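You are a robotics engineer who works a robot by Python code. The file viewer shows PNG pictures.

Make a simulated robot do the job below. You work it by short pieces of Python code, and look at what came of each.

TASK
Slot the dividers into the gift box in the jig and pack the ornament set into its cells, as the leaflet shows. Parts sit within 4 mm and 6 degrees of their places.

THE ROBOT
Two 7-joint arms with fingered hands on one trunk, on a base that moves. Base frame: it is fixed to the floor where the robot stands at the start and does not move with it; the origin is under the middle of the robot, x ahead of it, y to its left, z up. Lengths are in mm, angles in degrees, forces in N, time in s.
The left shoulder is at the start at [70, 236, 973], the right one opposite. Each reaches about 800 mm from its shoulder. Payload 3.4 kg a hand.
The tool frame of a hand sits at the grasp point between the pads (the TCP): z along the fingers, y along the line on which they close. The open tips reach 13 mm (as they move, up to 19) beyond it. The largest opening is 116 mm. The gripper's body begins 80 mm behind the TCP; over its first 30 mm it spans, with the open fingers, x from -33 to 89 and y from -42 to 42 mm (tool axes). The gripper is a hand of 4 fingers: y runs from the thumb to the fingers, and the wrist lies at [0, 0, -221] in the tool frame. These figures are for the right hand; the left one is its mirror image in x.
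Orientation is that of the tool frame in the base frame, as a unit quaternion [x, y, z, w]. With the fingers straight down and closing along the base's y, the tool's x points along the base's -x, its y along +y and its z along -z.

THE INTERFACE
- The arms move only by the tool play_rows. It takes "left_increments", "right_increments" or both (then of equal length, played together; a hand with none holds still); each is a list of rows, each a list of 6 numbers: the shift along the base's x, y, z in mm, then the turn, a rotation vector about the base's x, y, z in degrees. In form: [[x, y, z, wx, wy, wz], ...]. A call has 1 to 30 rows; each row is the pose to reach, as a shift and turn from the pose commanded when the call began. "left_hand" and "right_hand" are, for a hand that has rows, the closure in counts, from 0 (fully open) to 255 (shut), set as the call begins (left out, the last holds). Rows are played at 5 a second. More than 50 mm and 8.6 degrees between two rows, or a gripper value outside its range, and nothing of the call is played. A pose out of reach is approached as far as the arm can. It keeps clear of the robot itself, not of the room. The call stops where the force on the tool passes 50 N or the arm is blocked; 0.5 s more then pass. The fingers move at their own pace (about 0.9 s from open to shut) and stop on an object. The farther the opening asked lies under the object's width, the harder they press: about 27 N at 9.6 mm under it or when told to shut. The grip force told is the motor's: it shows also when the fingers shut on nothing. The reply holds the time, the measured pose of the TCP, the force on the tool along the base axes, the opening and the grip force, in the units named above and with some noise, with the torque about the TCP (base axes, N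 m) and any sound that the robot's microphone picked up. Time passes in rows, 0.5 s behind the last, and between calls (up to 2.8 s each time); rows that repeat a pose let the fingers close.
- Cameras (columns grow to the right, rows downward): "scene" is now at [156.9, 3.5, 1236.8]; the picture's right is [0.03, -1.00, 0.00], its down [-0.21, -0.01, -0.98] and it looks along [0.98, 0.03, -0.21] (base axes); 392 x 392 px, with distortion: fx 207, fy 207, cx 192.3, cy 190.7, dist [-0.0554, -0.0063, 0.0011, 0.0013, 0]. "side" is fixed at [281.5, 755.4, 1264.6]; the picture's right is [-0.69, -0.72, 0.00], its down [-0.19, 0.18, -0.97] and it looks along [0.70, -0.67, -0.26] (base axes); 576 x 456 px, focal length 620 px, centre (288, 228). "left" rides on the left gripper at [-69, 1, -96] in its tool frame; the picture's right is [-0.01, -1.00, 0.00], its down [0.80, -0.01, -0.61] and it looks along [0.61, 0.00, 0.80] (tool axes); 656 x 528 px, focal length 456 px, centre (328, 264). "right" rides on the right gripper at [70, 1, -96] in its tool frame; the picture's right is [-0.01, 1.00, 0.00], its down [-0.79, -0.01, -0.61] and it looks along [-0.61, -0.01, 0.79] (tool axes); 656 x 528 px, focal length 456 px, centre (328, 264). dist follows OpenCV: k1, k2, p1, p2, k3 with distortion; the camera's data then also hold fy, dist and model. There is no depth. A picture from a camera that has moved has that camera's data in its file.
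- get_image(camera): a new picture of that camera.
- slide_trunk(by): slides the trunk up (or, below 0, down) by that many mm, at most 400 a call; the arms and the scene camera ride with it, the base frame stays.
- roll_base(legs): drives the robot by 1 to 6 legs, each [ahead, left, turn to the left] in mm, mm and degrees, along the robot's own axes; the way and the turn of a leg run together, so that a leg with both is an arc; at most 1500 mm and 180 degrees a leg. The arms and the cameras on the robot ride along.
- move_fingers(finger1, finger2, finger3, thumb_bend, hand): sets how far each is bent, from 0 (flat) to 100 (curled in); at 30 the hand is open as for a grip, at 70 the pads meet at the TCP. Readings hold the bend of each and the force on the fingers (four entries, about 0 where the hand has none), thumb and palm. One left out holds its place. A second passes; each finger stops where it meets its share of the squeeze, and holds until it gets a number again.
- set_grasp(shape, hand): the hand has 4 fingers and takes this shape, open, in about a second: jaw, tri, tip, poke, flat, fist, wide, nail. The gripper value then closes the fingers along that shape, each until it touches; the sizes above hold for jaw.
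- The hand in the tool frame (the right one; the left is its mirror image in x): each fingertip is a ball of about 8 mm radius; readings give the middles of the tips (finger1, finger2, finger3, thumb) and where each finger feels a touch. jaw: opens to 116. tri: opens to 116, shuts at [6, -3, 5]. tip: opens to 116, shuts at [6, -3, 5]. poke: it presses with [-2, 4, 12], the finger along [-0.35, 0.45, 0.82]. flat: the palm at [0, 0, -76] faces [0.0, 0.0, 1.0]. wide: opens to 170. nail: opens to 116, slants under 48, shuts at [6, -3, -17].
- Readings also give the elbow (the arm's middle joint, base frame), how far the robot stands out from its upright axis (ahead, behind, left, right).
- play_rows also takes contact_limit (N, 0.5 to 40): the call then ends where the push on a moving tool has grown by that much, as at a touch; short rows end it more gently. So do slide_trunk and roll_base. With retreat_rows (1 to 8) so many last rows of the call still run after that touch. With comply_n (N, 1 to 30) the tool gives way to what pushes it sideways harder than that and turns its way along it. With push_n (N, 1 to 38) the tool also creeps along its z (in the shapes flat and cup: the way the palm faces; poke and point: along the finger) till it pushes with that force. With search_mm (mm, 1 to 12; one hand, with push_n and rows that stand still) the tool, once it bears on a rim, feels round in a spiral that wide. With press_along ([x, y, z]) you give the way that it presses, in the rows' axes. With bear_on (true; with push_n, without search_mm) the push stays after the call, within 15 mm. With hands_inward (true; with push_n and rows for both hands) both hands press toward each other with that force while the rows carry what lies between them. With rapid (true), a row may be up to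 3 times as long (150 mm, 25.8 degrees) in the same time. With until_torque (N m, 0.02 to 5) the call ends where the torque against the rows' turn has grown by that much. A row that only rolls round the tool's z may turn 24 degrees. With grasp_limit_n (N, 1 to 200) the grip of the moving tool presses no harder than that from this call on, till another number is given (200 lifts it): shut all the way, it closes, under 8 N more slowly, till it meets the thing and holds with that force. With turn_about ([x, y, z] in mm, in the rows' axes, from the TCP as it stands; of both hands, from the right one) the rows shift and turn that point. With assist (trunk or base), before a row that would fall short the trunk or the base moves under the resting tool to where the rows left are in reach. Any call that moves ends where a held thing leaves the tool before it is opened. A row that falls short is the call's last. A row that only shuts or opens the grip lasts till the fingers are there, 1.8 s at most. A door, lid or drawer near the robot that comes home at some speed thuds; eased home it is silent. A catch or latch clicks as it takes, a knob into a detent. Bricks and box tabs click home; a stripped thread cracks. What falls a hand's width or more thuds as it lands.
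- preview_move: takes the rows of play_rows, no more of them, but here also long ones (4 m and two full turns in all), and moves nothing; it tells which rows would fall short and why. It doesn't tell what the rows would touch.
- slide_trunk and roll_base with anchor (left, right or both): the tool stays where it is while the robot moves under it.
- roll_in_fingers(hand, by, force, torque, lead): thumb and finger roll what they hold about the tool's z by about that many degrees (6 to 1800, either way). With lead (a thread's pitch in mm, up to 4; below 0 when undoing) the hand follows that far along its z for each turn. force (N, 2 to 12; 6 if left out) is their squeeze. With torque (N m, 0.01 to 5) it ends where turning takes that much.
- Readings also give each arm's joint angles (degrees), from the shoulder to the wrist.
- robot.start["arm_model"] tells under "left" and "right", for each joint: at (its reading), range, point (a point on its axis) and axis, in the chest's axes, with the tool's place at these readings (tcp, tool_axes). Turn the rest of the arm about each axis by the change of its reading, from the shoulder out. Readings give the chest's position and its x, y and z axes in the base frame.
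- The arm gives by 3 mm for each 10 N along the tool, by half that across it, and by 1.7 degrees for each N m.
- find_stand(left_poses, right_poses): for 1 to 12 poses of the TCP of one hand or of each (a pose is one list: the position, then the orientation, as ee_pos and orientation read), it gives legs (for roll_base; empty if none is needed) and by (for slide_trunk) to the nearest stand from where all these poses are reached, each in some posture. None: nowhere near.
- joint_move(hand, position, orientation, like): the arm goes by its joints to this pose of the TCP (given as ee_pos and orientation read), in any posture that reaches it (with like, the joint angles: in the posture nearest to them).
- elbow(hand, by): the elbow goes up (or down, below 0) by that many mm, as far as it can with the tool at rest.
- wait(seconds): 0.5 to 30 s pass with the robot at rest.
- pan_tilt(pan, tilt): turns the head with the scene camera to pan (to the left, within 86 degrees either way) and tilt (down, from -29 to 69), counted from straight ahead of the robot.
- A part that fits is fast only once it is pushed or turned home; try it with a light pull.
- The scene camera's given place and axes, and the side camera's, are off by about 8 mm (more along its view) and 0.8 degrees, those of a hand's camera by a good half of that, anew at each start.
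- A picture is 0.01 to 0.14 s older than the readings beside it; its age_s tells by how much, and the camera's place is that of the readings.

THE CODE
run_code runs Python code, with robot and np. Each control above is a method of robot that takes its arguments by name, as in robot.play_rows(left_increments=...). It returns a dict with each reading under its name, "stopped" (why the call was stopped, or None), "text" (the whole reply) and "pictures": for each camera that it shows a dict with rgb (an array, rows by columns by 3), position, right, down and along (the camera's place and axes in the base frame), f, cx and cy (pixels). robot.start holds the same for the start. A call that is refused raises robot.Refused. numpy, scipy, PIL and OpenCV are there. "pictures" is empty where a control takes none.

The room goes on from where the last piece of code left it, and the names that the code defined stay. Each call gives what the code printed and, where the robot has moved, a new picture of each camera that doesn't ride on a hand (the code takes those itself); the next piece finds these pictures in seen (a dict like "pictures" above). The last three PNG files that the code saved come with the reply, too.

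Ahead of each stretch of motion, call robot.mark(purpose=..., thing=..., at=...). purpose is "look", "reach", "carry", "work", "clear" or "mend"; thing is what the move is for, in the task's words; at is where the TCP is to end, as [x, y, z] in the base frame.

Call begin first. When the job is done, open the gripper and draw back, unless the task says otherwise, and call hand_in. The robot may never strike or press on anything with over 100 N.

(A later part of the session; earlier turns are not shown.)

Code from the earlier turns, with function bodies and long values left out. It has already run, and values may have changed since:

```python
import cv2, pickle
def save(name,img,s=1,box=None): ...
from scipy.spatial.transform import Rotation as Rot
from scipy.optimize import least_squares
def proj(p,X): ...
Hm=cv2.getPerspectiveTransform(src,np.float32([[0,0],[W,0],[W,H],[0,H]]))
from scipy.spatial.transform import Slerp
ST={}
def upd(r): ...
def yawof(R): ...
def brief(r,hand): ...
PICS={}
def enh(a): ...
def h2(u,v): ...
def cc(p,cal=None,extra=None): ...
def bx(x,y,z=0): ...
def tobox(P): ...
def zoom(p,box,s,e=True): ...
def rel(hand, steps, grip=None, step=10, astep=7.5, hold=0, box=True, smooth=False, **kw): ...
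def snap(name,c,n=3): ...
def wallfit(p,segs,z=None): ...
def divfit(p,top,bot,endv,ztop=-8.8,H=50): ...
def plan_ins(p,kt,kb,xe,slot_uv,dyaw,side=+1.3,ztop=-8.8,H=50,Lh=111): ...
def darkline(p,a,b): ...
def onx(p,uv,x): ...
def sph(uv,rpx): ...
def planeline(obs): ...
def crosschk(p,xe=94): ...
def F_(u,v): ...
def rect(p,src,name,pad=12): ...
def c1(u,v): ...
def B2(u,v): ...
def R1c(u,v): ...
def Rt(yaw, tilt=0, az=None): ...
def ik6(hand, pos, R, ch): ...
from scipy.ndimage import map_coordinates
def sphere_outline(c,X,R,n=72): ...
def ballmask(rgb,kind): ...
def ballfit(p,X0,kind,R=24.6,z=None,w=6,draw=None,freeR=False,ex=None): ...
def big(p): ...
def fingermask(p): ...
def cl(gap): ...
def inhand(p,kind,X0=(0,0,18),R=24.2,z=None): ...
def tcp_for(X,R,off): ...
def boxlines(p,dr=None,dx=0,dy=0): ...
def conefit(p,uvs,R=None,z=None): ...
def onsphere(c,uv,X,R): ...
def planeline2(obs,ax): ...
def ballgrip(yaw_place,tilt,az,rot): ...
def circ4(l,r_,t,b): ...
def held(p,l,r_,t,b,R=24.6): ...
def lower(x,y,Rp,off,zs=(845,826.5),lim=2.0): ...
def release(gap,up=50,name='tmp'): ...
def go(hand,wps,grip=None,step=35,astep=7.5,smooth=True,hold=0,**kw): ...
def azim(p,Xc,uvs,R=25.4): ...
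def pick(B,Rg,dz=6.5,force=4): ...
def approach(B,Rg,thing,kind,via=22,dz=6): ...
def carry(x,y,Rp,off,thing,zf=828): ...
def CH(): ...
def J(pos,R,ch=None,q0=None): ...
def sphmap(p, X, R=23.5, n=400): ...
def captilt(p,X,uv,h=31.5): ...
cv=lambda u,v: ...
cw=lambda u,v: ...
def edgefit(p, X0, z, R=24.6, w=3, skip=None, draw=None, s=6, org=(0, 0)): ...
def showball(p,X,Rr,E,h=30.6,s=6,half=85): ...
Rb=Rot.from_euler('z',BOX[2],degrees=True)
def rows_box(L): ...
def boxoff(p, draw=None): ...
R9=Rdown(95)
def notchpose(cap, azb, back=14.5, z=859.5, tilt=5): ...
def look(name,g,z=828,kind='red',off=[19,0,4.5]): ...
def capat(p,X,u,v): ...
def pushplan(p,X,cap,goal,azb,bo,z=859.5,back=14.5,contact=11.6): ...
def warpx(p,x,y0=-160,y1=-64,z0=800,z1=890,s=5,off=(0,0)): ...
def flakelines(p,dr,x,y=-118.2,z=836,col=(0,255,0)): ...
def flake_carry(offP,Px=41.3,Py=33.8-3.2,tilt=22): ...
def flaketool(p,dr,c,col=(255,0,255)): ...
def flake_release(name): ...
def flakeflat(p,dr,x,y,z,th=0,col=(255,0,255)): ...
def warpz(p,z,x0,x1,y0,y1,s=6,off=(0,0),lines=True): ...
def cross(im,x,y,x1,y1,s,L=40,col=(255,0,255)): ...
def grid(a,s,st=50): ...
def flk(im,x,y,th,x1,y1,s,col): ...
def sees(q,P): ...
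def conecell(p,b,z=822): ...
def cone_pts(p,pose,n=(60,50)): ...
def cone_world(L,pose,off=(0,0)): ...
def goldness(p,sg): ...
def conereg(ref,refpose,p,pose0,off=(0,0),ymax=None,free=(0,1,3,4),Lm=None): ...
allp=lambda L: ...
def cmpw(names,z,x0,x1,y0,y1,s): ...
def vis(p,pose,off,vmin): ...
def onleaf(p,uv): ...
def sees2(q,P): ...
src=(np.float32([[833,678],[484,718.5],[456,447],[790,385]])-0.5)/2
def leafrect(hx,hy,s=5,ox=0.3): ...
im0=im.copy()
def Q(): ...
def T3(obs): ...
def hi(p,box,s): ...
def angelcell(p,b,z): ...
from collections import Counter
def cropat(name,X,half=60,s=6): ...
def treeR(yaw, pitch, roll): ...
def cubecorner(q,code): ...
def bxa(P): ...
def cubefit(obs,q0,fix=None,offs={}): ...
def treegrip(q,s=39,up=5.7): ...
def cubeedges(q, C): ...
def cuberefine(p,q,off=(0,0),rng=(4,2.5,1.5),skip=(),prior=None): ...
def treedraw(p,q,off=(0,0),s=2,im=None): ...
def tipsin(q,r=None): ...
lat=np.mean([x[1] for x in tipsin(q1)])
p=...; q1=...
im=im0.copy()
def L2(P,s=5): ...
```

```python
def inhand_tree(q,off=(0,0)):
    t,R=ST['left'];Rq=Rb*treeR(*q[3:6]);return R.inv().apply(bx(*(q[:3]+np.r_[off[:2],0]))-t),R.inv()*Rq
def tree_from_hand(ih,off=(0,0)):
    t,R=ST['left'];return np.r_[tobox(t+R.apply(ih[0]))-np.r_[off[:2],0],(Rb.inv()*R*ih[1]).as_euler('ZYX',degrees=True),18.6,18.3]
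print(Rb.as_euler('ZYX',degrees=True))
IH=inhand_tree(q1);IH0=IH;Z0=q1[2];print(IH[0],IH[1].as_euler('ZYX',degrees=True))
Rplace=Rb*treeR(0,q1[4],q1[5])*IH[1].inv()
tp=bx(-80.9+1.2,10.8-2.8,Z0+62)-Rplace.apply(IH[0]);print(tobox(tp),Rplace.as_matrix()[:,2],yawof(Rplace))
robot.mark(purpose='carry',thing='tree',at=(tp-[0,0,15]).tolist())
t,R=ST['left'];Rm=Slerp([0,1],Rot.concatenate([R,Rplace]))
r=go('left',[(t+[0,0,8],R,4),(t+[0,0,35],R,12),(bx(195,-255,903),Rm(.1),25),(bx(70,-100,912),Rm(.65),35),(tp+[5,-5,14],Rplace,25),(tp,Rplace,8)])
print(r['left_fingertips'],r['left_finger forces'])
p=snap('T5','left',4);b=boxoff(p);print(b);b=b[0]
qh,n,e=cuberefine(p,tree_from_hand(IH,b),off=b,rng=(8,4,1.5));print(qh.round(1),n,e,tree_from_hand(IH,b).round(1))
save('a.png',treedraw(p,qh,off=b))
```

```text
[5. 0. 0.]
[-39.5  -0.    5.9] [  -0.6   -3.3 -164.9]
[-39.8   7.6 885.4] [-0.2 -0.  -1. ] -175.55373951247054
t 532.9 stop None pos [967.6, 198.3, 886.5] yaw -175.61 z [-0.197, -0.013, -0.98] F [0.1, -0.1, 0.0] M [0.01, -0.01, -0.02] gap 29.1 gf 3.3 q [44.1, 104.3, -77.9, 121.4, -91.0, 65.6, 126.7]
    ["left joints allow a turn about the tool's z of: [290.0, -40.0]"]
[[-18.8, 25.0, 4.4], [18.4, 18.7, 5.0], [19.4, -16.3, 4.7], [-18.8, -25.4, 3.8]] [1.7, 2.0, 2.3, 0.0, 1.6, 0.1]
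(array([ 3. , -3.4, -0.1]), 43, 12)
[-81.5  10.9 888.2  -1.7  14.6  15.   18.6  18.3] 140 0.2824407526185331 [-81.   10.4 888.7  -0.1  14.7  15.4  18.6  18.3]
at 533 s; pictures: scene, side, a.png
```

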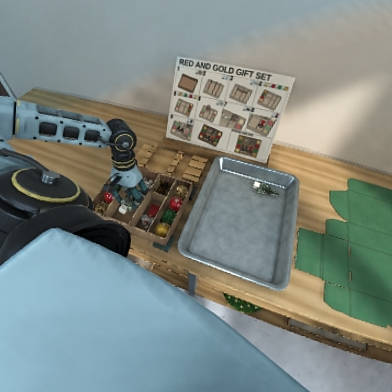

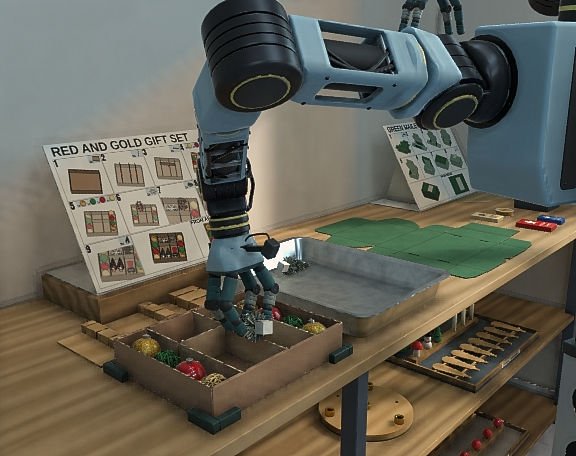

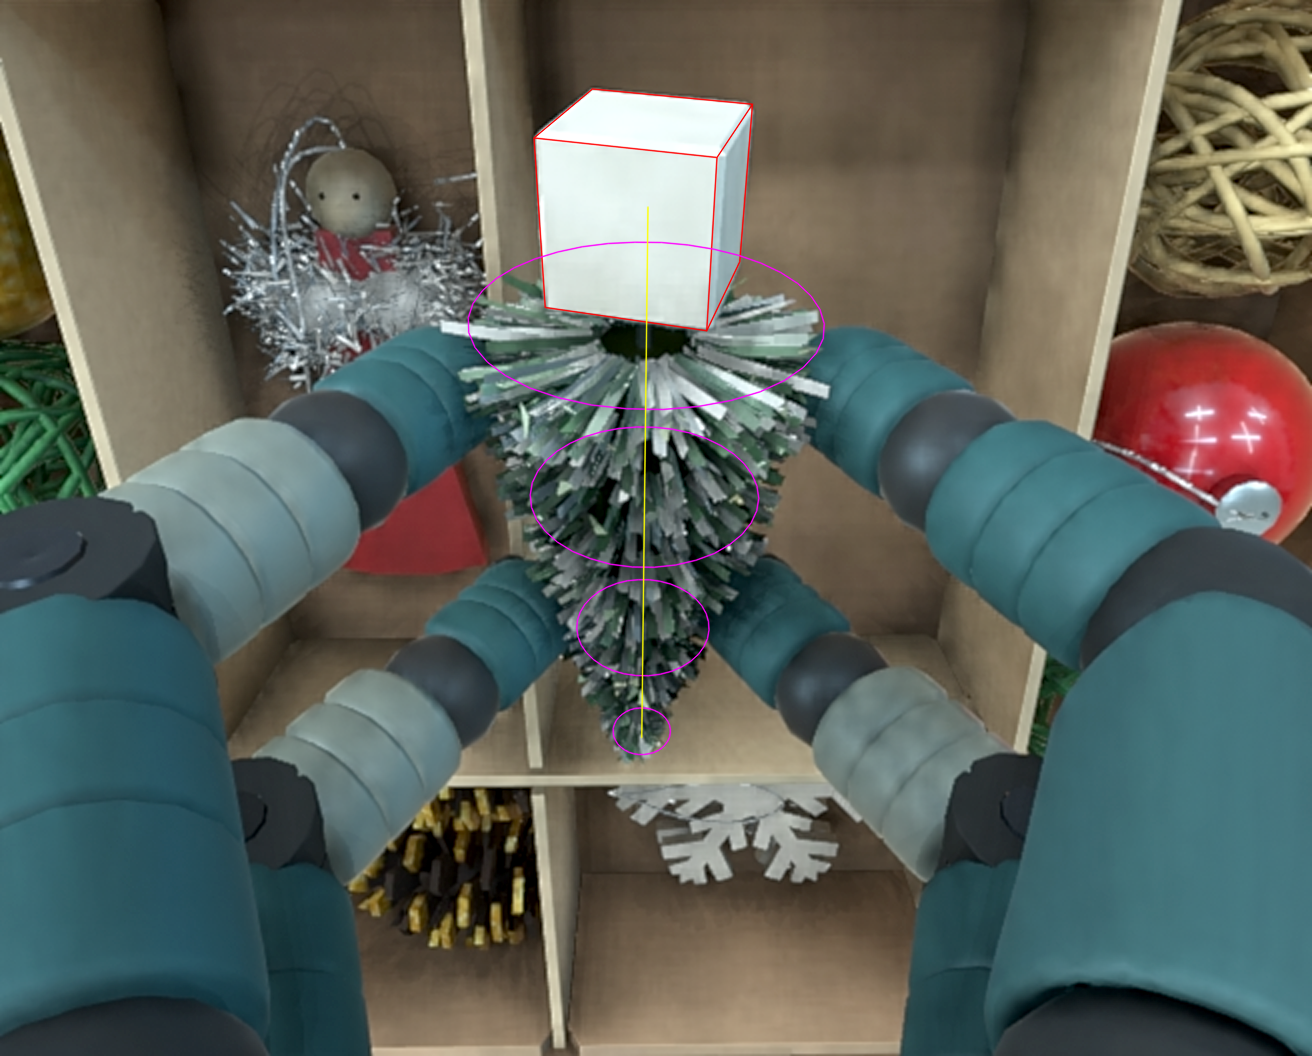

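```python
r=rel('left',[(0.5,0.9,-15.3,0,0,2.2)],step=4,contact_limit=1.8)
p=snap('T6','left',4);b=boxoff(p);print(b);b=b[0]
qh,n,e=cuberefine(p,tree_from_hand(IH,b),off=b,rng=(8,4,1.5));print(qh.round(1),n,e)
t,R=ST['left'];print([ (tobox(t+R.apply(x))-[*b[:2],0]).round(1) for x in r['left_fingertips']],r['left_finger forces'])
save('a.png',treedraw(p,qh,off=b))
```

```text
t 534.3 stop None pos [967.5, 200.1, 870.7] yaw -173.76 z [-0.198, -0.019, -0.98] F [0.2, -0.2, -0.7] M [-0.06, 0.02, 0.01] gap 29.1 gf 3.8 q [42.9, 102.7, -79.2, 119.4, -91.6, 63.4, 128.1]
    ["left joints allow a turn about the tool's z of: [300.0, -40.0]"]
   box [-38.3   9.5 870.7]
(array([ 1.3, -2.8, -0.2]), 33, 11)
[-80.6  10.9 872.    0.4  14.6  14.9  18.6  18.3] 141 0.29920283758420313
[array([-58.9, -14.1, 869.7]), array([-22.8,  -7. , 861.7]), array([-22.5,  28. , 861.9]), array([-59.9,  36.3, 870.4])] [1.7, 2.2, 2.3, 0.0, 1.6, 0.0]
at 534 s; pictures: scene, side, a.png
```

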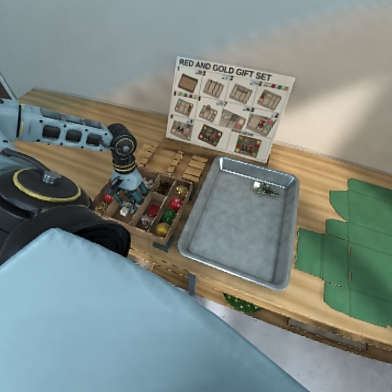

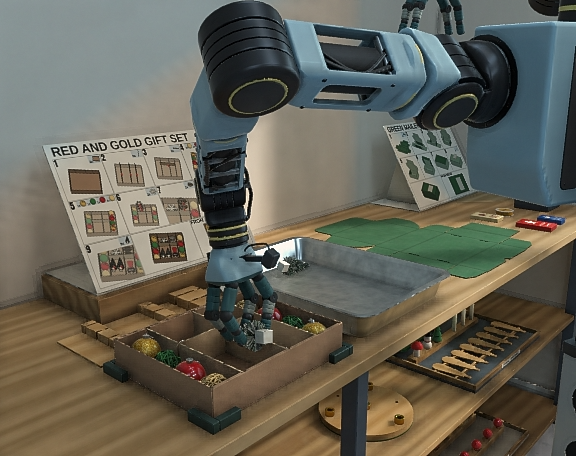

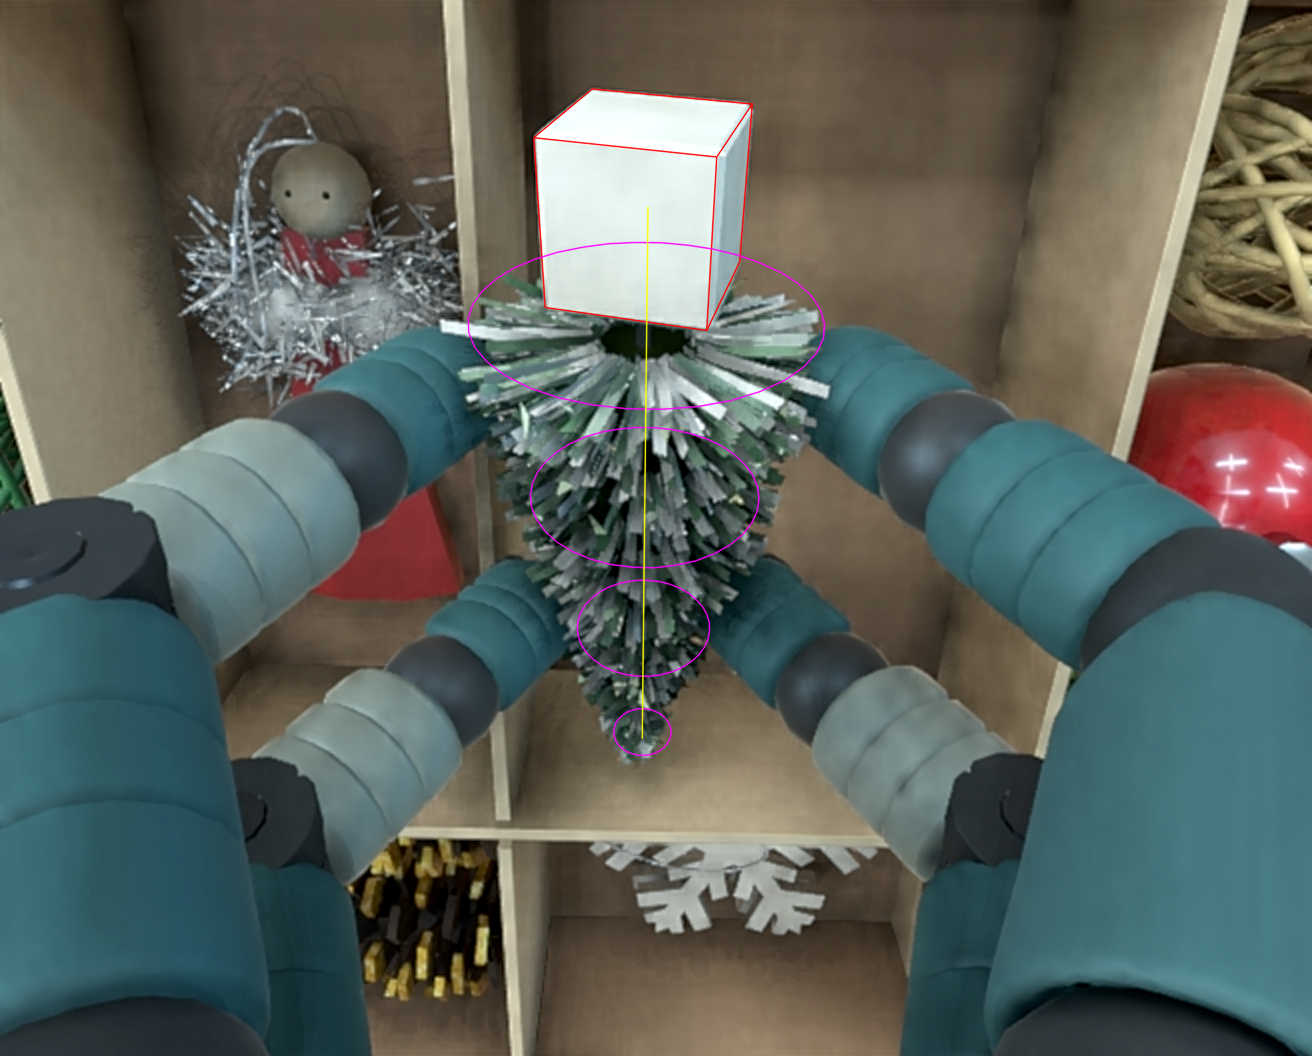

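```python
def boxoff4(p,ret=False):
    c=cc(p);g=cv2.GaussianBlur(p['rgb'].astype(np.float32).sum(2),(0,0),.6);ex=fingermask(p);out=[];b0=boxoff(p)[0];C=tobox(c['position'])
    for ax,v,a,b in [('y',81,-100,100),('y',-13.4,-100,100),('y',-80,-100,100),('x',30.8,-75,76)]:
        for s in np.arange(a,b,3.):
            if ax=='y' and abs(s-31)<7:continue
            if ax=='x' and abs(s+14)<7:continue
            ts=np.arange(-4,4.01,.1)+(b0[1] if ax=='y' else b0[0]);P=np.array([bx(s,v+t,852.7) if ax=='y' else bx(v+t,s,852.7) for t in ts])
            if ((P-c['position'])@c['along']).min()<30:continue
            uv=proj(c,P)
            if uv.min()<2 or uv[:,0].max()>653 or uv[:,1].max()>525 or ex[np.int32(uv[:,1]),np.int32(uv[:,0])].any():continue
            f=map_coordinates(g,[uv[:,1],uv[:,0]],order=1);k=np.r_[-np.ones(6),np.zeros(2),np.ones(23)*12/23,np.zeros(2),-np.ones(6)]
            sc=np.convolve(f,k,'valid')/12;i=np.argmax(sc)
            if sc[i]>25:out.append((ax,v,s,ts[i+19]))
    A=np.array([[0,1,s*np.pi/180,(v-C[1])/(C[2]-852.7)] if ax=='y' else [1,0,-s*np.pi/180,(v-C[0])/(C[2]-852.7)] for ax,v,s,t in out]);bb=np.array([o[3] for o in out])
    sol=least_squares(lambda q:np.r_[A@q-bb,.02*q[0],.02*q[1],2*q[2],.05*q[3]],np.r_[b0,0],loss='cauchy',f_scale=.3)
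    return sol.x.round(2),Counter(o[1] for o in out)
for n in['T5','T6','A25','A15','A24']:print(n,boxoff4(PICS[n]))
zoom(PICS['T6'],(200,255,300,365),9).save('a.png')
```

```text
T5 (array([ 1.7, -3. , -0.1,  1.6]), Counter({-13.4: 44, 81: 24, -80: 17, 30.8: 17}))
T6 (array([ 1. , -2.8, -0.2,  0.3]), Counter({-13.4: 40, 30.8: 22, 81: 18, -80: 3}))
A25 (array([ 0.8, -2.4,  0. ,  0.2]), Counter({-13.4: 51, -80: 37, 30.8: 14}))
A15 (array([ 0.7, -2.4, -0. ,  1.6]), Counter({-13.4: 48, -80: 33, 30.8: 10}))
A24 (array([ 0. , -2.2, -0.1,  0.8]), Counter({-80: 34, -13.4: 26}))
at 534 s; pictures: a.png
```

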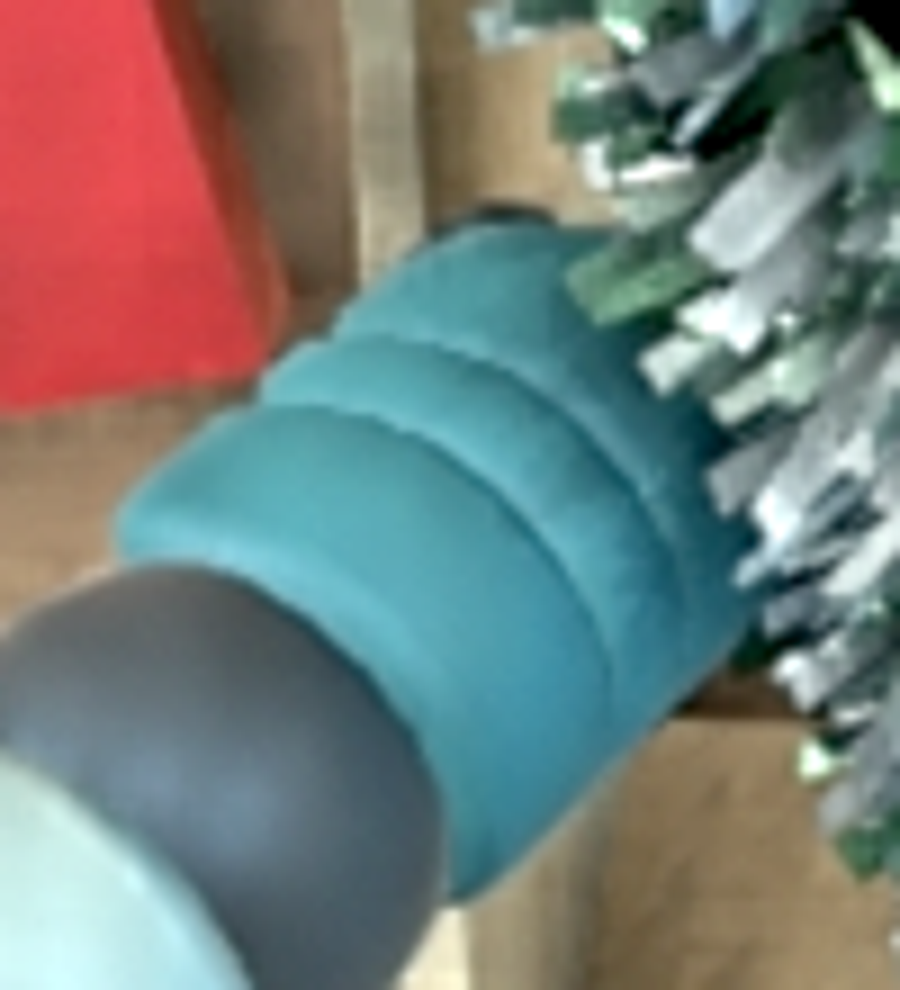

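```python
r=rel('left',[(0,0,2.6)],step=3,hold=1)
p=snap('T7','left',3);b=boxoff(p);print(b);b=b[0]
qh,n,e=cuberefine(p,tree_from_hand(IH,b),off=b,rng=(8,4,1.5));print(qh.round(1),n,e)
t,R=ST['left'];tz=[ (tobox(t+R.apply(x))-[*b[:2],0]).round(1) for x in r['left_fingertips']];print(tz)
if abs(qh[0]+80.9)<1.6 and -1.2<qh[1]-10.8<1.0 and tz[1][2]>863.3:
    robot.mark(purpose='clear',thing='tree',at=(t+[0,0,20]).tolist())
    r=upd(robot.play_rows(left_increments=[[0,0,0,0,0,0],[0,0,0,0,0,0],[0,0,6,0,0,0],[0,0,18,0,0,0]],left_hand=cl(50),grasp_limit_n=20));brief(r,'left')
    p=snap('T8','left',4);b=boxoff(p);print(b);b=b[0]
    qh=np.array([-80.9,10.8,825.3,0,14.4,15.2,18.6,18.3])
save('a.png',treedraw(p,qh,off=b))
```

```text
t 534.8 stop None pos [968.0, 199.8, 873.4] yaw -173.76 z [-0.198, -0.019, -0.98] F [-0.9, -0.2, 0.0] M [-0.01, 0.03, 0.02] gap 29.1 gf 3.0 q [43.0, 102.9, -79.0, 119.6, -91.3, 63.6, 127.9]
    ["left joints allow a turn about the tool's z of: [300.0, -40.0]"]
   box [-37.9   9.2 873.4]
(array([ 2.2, -2.5, -0.5]), 34, 12)
[-81.3  11.1 875.3   0.2  14.8  14.9  18.6  18.3] 138 0.28950478633261595
[array([-59.6, -13.9, 872.9]), array([-23.4,  -6.8, 864.9]), array([-23.1,  28.2, 865. ]), array([-60.6,  36.4, 873.6])]
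t 536.8 stop None pos [965.9, 198.2, 890.7] yaw -173.76 z [-0.198, -0.019, -0.98] F [-0.9, 0.7, 2.0] M [0.03, 0.01, 0.02] gap 50.6 gf 0.0 q [44.0, 105.1, -77.3, 121.6, -89.7, 65.7, 127.6]
    ["left joints allow a turn about the tool's z of: [300.0, -40.0]"]
(array([ 0.9, -3.2, -0.1]), 59, 18)
at 537 s; pictures: scene, side, a.png
```

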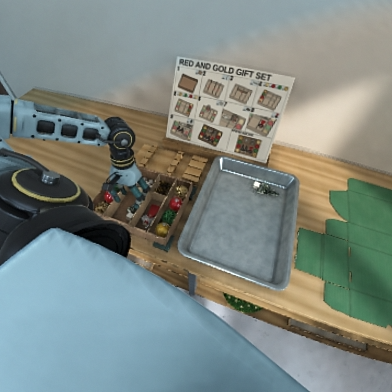

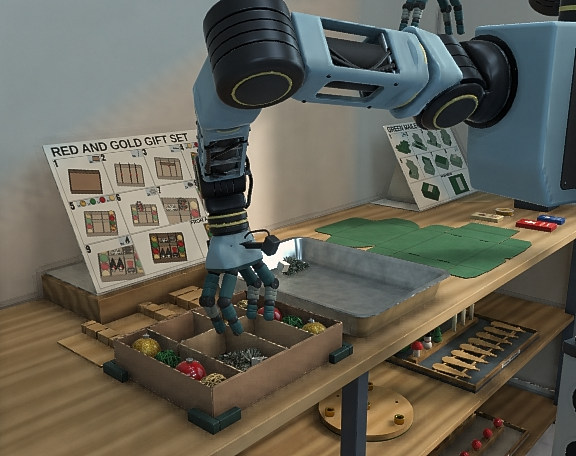

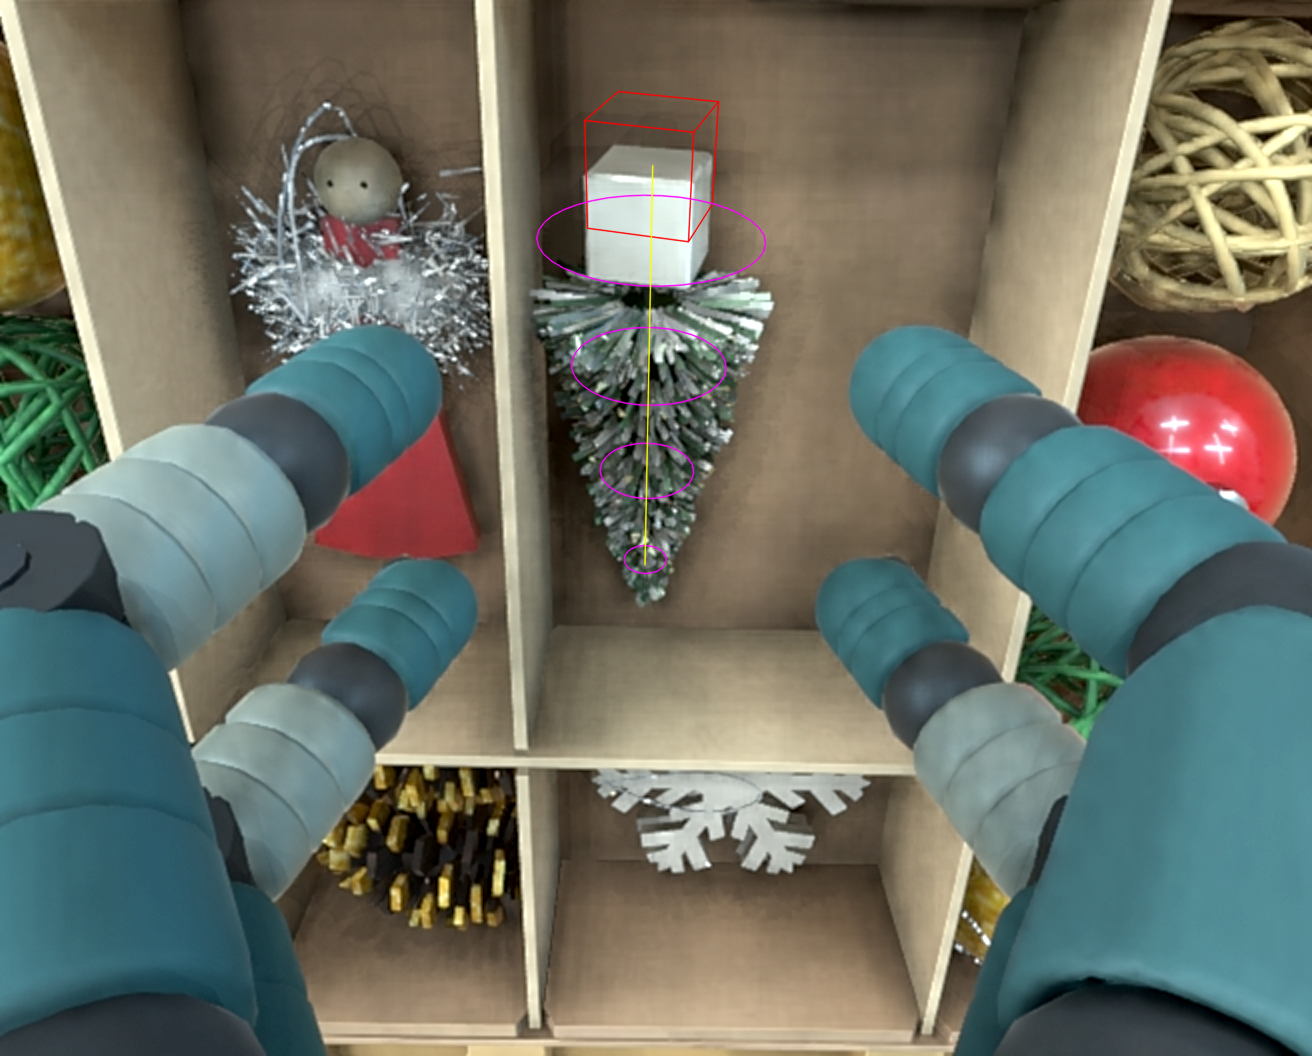

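```python
p=PICS['T8'];b=boxoff(p)[0];print(boxoff4(p))
q0=np.array([-71.5,10.8,825.3,0,14.4,15.2,18.6,18.3])
qa,n,e=cuberefine(p,q0,off=b,rng=(6,3,1.5),prior=[.05,.05,3,.05,.5,.05]);print(qa.round(1),n,e)
qb,n,e=cuberefine(p,q0,off=b,rng=(6,3,1.5));print(qb.round(1),n,e)
im=treedraw(p,qa,off=b,s=4);save('a.png',im[150:1350,900:1700])
s=snap('SD_T8','side',3);zoom(s,(190,320,300,400),9).save('b.png')
```

```text
(array([ 0.3, -3.1, -0.1,  0.8]), Counter({-13.4: 63, 81: 41, 30.8: 34, -80: 19}))
[-72.7  10.5 827.5  -0.4  11.4  12.   18.6  18.3] 88 0.20312221505186903
[-72.7  10.5 827.6  -0.4  11.4  11.9  18.6  18.3] 88 0.20570400595223576
at 537 s; pictures: a.png, b.png
```

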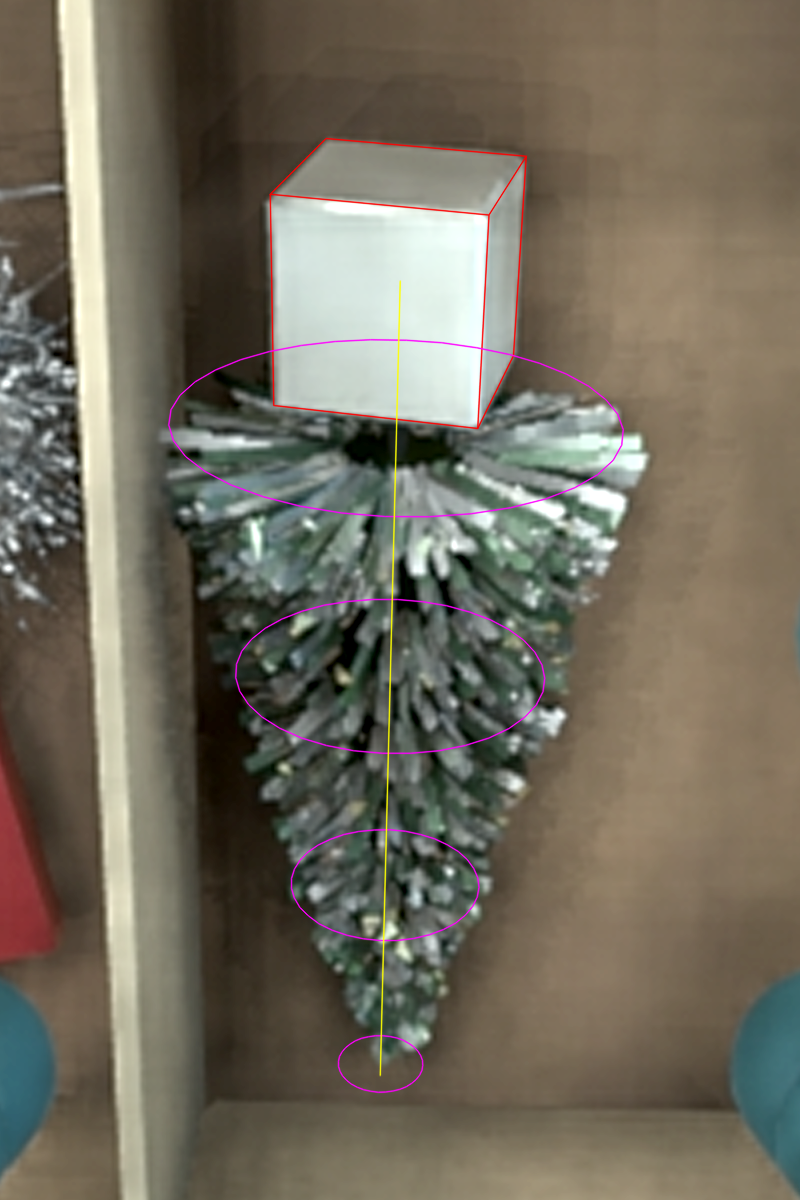

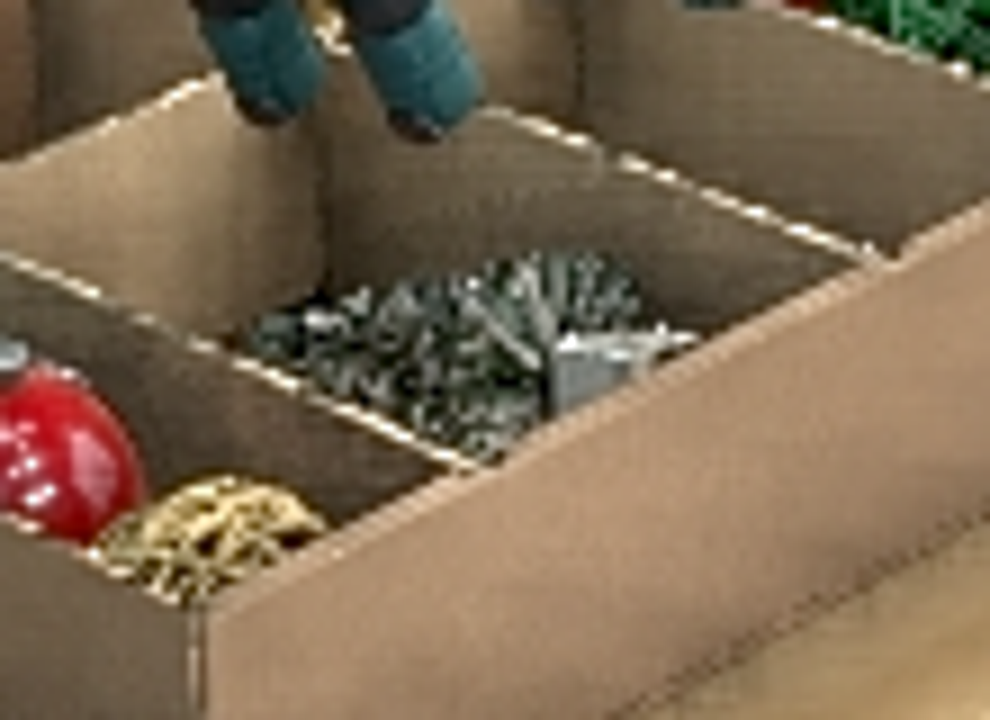

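```python
of=np.array([1.0,-2.7,0])
A=np.array([-73.1+6,29.6,833.3])+of
robot.mark(purpose='mend',thing='tree',at=bx(*(A+[-14,0,0])).tolist())
r=go('left',[(bx(*(A+[6,-4,60])),Rt(115,2,5),30),(bx(*(A+[0,0,42])),R9,20),(bx(*(A+[0,0,22])),R9,10)],grip=0)
p=snap('T9','left',4);b=boxoff(p);print(b,boxoff4(p));b=b[0]
qa,n,e=cuberefine(p,np.array([-72.3,10.6,826,0,12.2,14,18.6,18.3]),off=b,rng=(6,3,1.5));print(qa.round(1),n,e)
t,R=ST['left'];print([ (tobox(t+R.apply(x))-[*b[:2],0]).round(1) for x in r['left_fingertips']])
save('a.png',treedraw(p,qa,off=b))
```

```text
t 540.7 stop None pos [936.8, 218.2, 856.7] yaw 95.59 z [-0.005, -0.009, -1.0] F [-0.7, 0.3, 0.0] M [0.01, 0.0, 0.02] gap 115.7 gf 0.0 q [39.7, 112.9, -88.4, 128.7, -106.1, 43.2, 43.5]
    ["left joints allow a turn about the tool's z of: [220.0, -130.0]"]
(array([ 0. , -3.7, -0.1]), 53, 0) (array([ 0. , -2.4, -0. ,  0.9]), Counter({-80: 37, -13.4: 35, 81: 34}))
[-71.5  11.1 825.2   0.1  13.2  10.5  18.6  18.3] 75 0.2197281768138372
[array([-133.5,   51.7,  852. ]), array([-132.5,   12.8,  851.6]), array([ -1. ,  15. , 851.4]), array([ -2. ,  52.5, 852. ])]
at 541 s; pictures: scene, side, a.png
```

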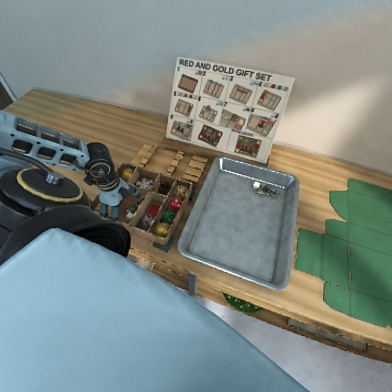

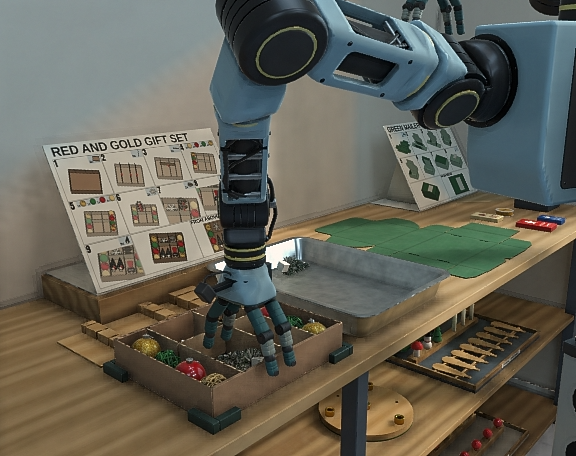

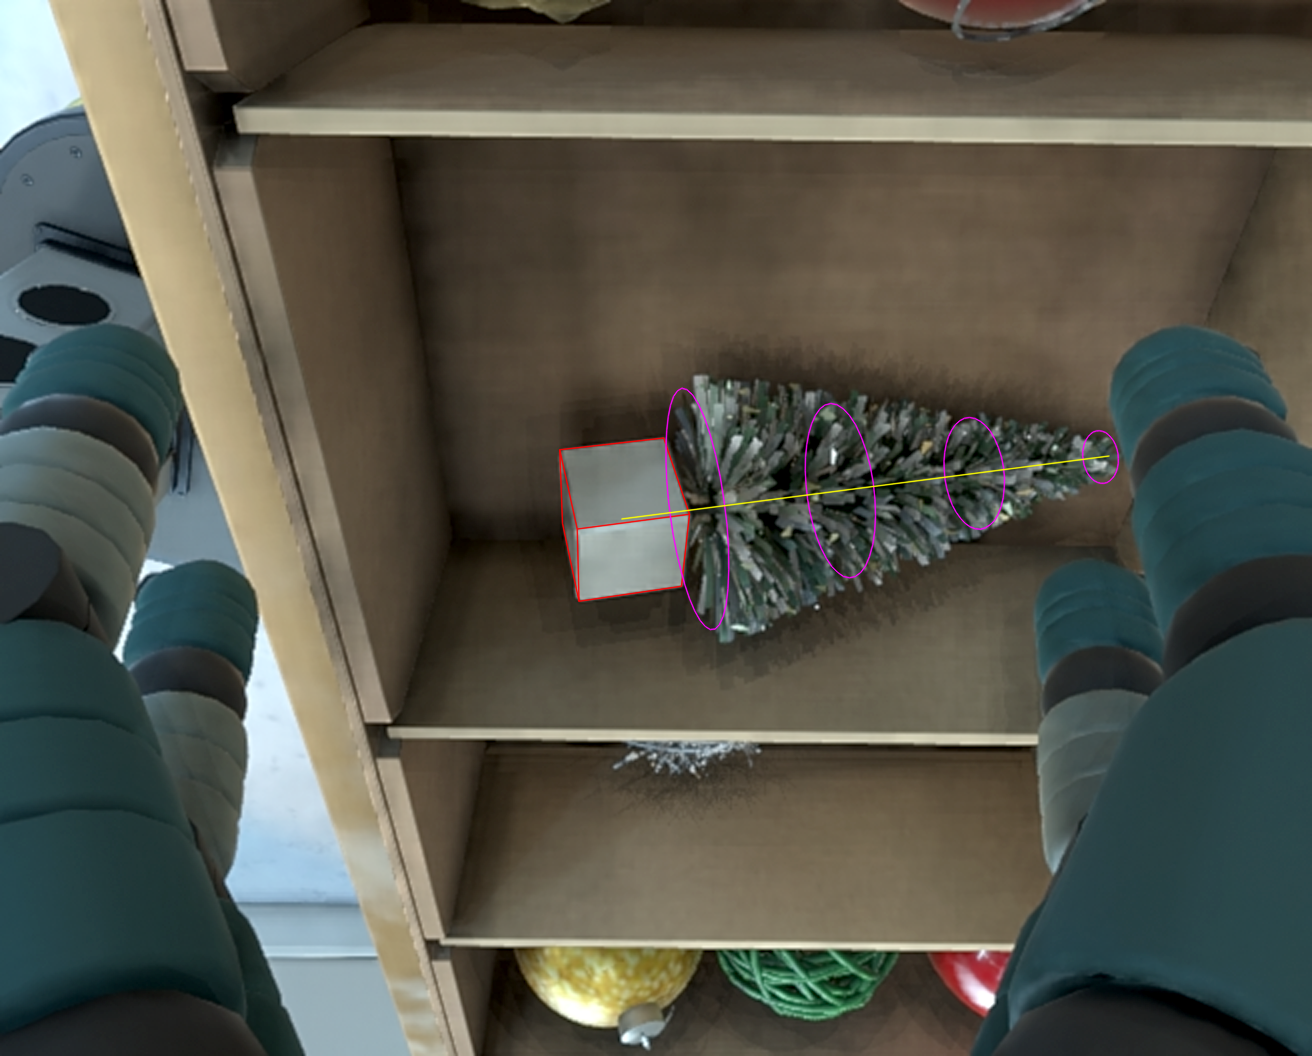

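```python
r=rel('left',[(0,-3.6,-8),(0,-3.6,-22)],step=6,contact_limit=1.5)
def nearwall(p,b):
    im=enh(warpz(p,803.3,-120,40,-20,90,s=6,off=b[:2]));cv2.rectangle(im,(int((90-79.7)*6),int((40-29.5)*6)),(int((90+12.1)*6),int((40+108)*6)),(0,255,255),1);return im
p=snap('T10','left',4);b=boxoff(p);print(b,boxoff4(p));b=b[0]
qa,n,e=cuberefine(p,qa,off=b,rng=(6,3,1.5));print(qa.round(1),n,e)
t,R=ST['left'];print([ (tobox(t+R.apply(x))-[*b[:2],0]).round(1) for x in r['left_fingertips']],r['left_finger forces'])
save('a.png',treedraw(p,qa,off=b));save('b.png',np.hstack([nearwall(PICS['T9'],boxoff(PICS['T9'])[0]),nearwall(p,b),nearwall(PICS['T8'],boxoff(PICS['T8'])[0])]))
```

```text
t 542.1 stop None pos [939.2, 214.1, 835.1] yaw 95.59 z [-0.005, -0.009, -1.0] F [0.2, 0.7, -0.1] M [0.01, 0.02, 0.0] gap 115.7 gf 0.1 q [38.6, 108.6, -89.9, 126.1, -109.9, 41.7, 46.9]
    ["left joints allow a turn about the tool's z of: [220.0, -130.0]"]
   box [-65.3  26.  835.1]
(array([ 0. , -3.6,  0. ]), 43, 0) (array([ 0. , -2.2, -0.1,  1.1]), Counter({-13.4: 32, 81: 29}))
[-71.1  10.8 824.7   2.   11.3  11.   18.6  18.3] 65 0.22280465432843694
[array([-132.4,   47.8,  830.3]), array([-131.5,    8.9,  829.9]), array([  0.1,  10.9, 829.6]), array([ -0.9,  48.5, 830.2])] [0.0, 0.0, 0.0, 0.0, 0.0, 0.1]
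at 542 s; pictures: scene, side, a.png, b.png
```

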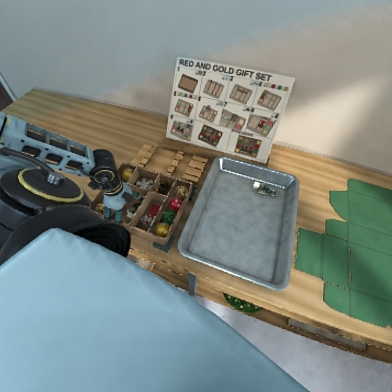

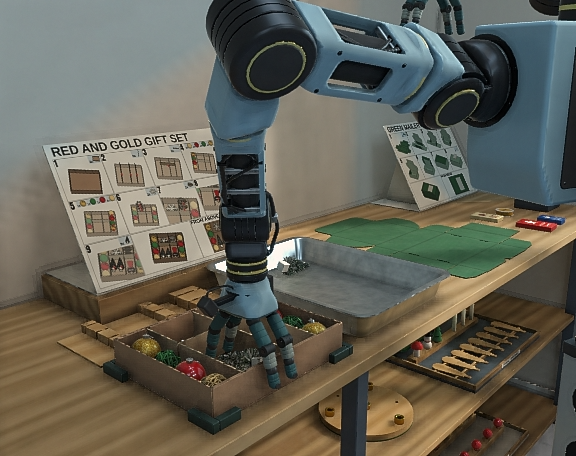

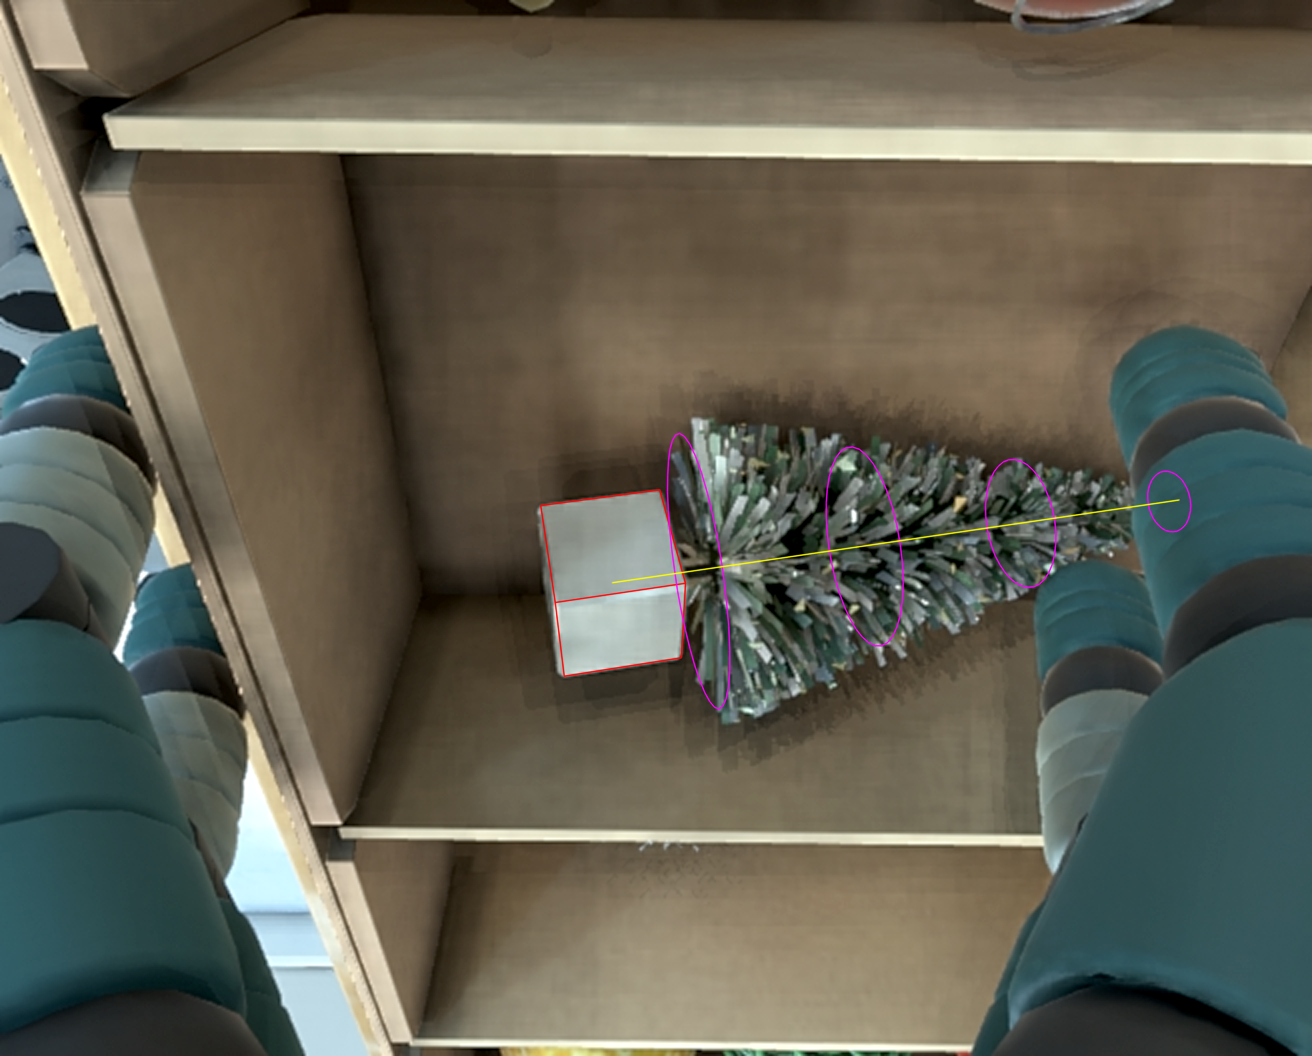

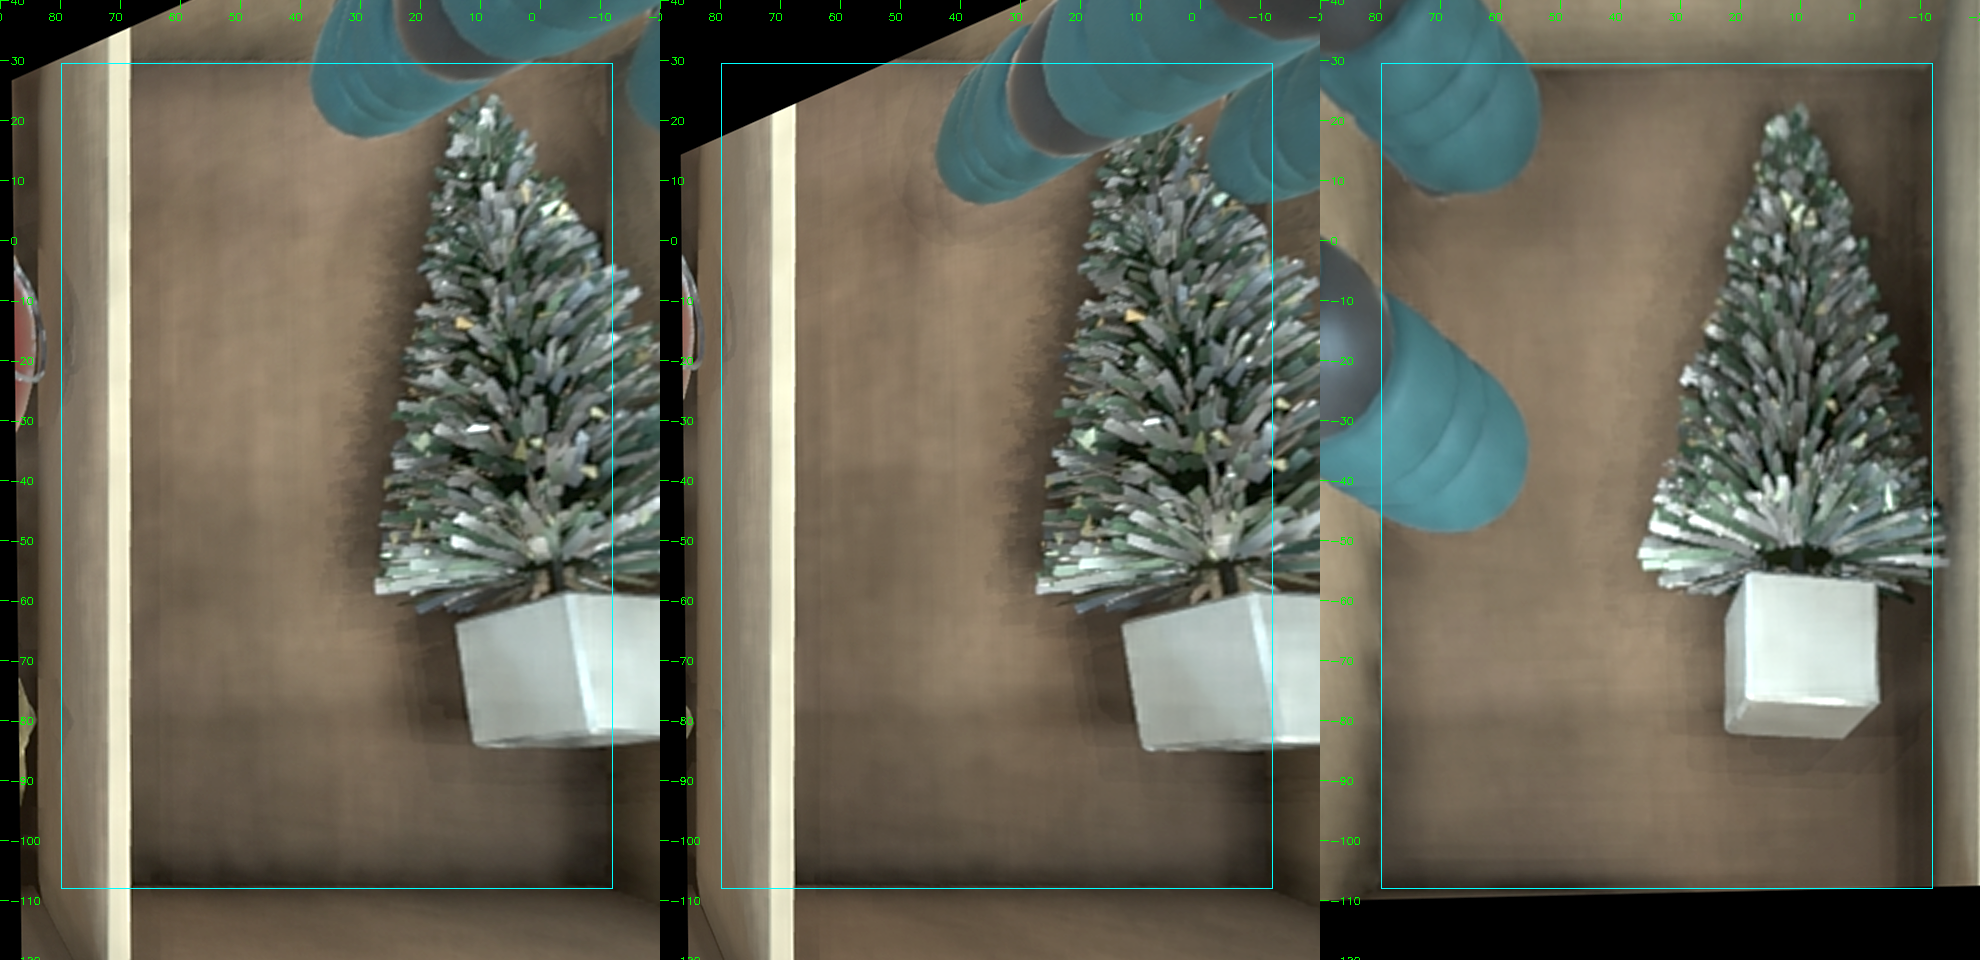

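```python
r=rel('left',[(-14,0,0)],step=2,contact_limit=2.5)
p=snap('T11','left',4);b=boxoff(p);print(b);b=b[0]
best=None
for dx in (0,-2,-4,-6,-8,-10):
    qq,n,e=cuberefine(p,qa+np.r_[dx,np.zeros(7)],off=b,rng=(5,3,1.5))
    if best is None or n/(e+.1)>best[1]/(best[2]+.1):best=(qq,n,e)
qb=best[0];print(qb.round(1),best[1:])
t,R=ST['left'];print([ (tobox(t+R.apply(x))-[*b[:2],0]).round(1) for x in r['left_fingertips']],r['left_finger forces'])
save('a.png',treedraw(p,qb,off=b));save('b.png',nearwall(p,b))
```

```text
t 544.1 stop None pos [926.2, 211.1, 834.4] yaw 95.59 z [-0.005, -0.009, -1.0] F [0.2, -0.5, -0.5] M [-0.01, -0.03, -0.01] gap 115.7 gf 0.1 q [37.8, 109.9, -91.2, 128.2, -112.6, 40.3, 49.0]
    ["left joints allow a turn about the tool's z of: [230.0, -130.0]"]
   box [-78.5  24.1 834.4]
(array([ 0., -4.,  0.]), 35, 0)
[-76.4  11.1 825.1   0.8  13.2  10.4  18.6  18.3] (87, np.float64(0.2904122752072979))
[array([-145.8,   46.7,  830. ]), array([-144.8,    7.8,  829.6]), array([-13.2,   9.8, 829.3]), array([-14.3,  47.4, 829.9])] [0.0, 0.1, 0.3, 0.0, 0.1, 0.0]
at 544 s; pictures: scene, side, a.png, b.png
```

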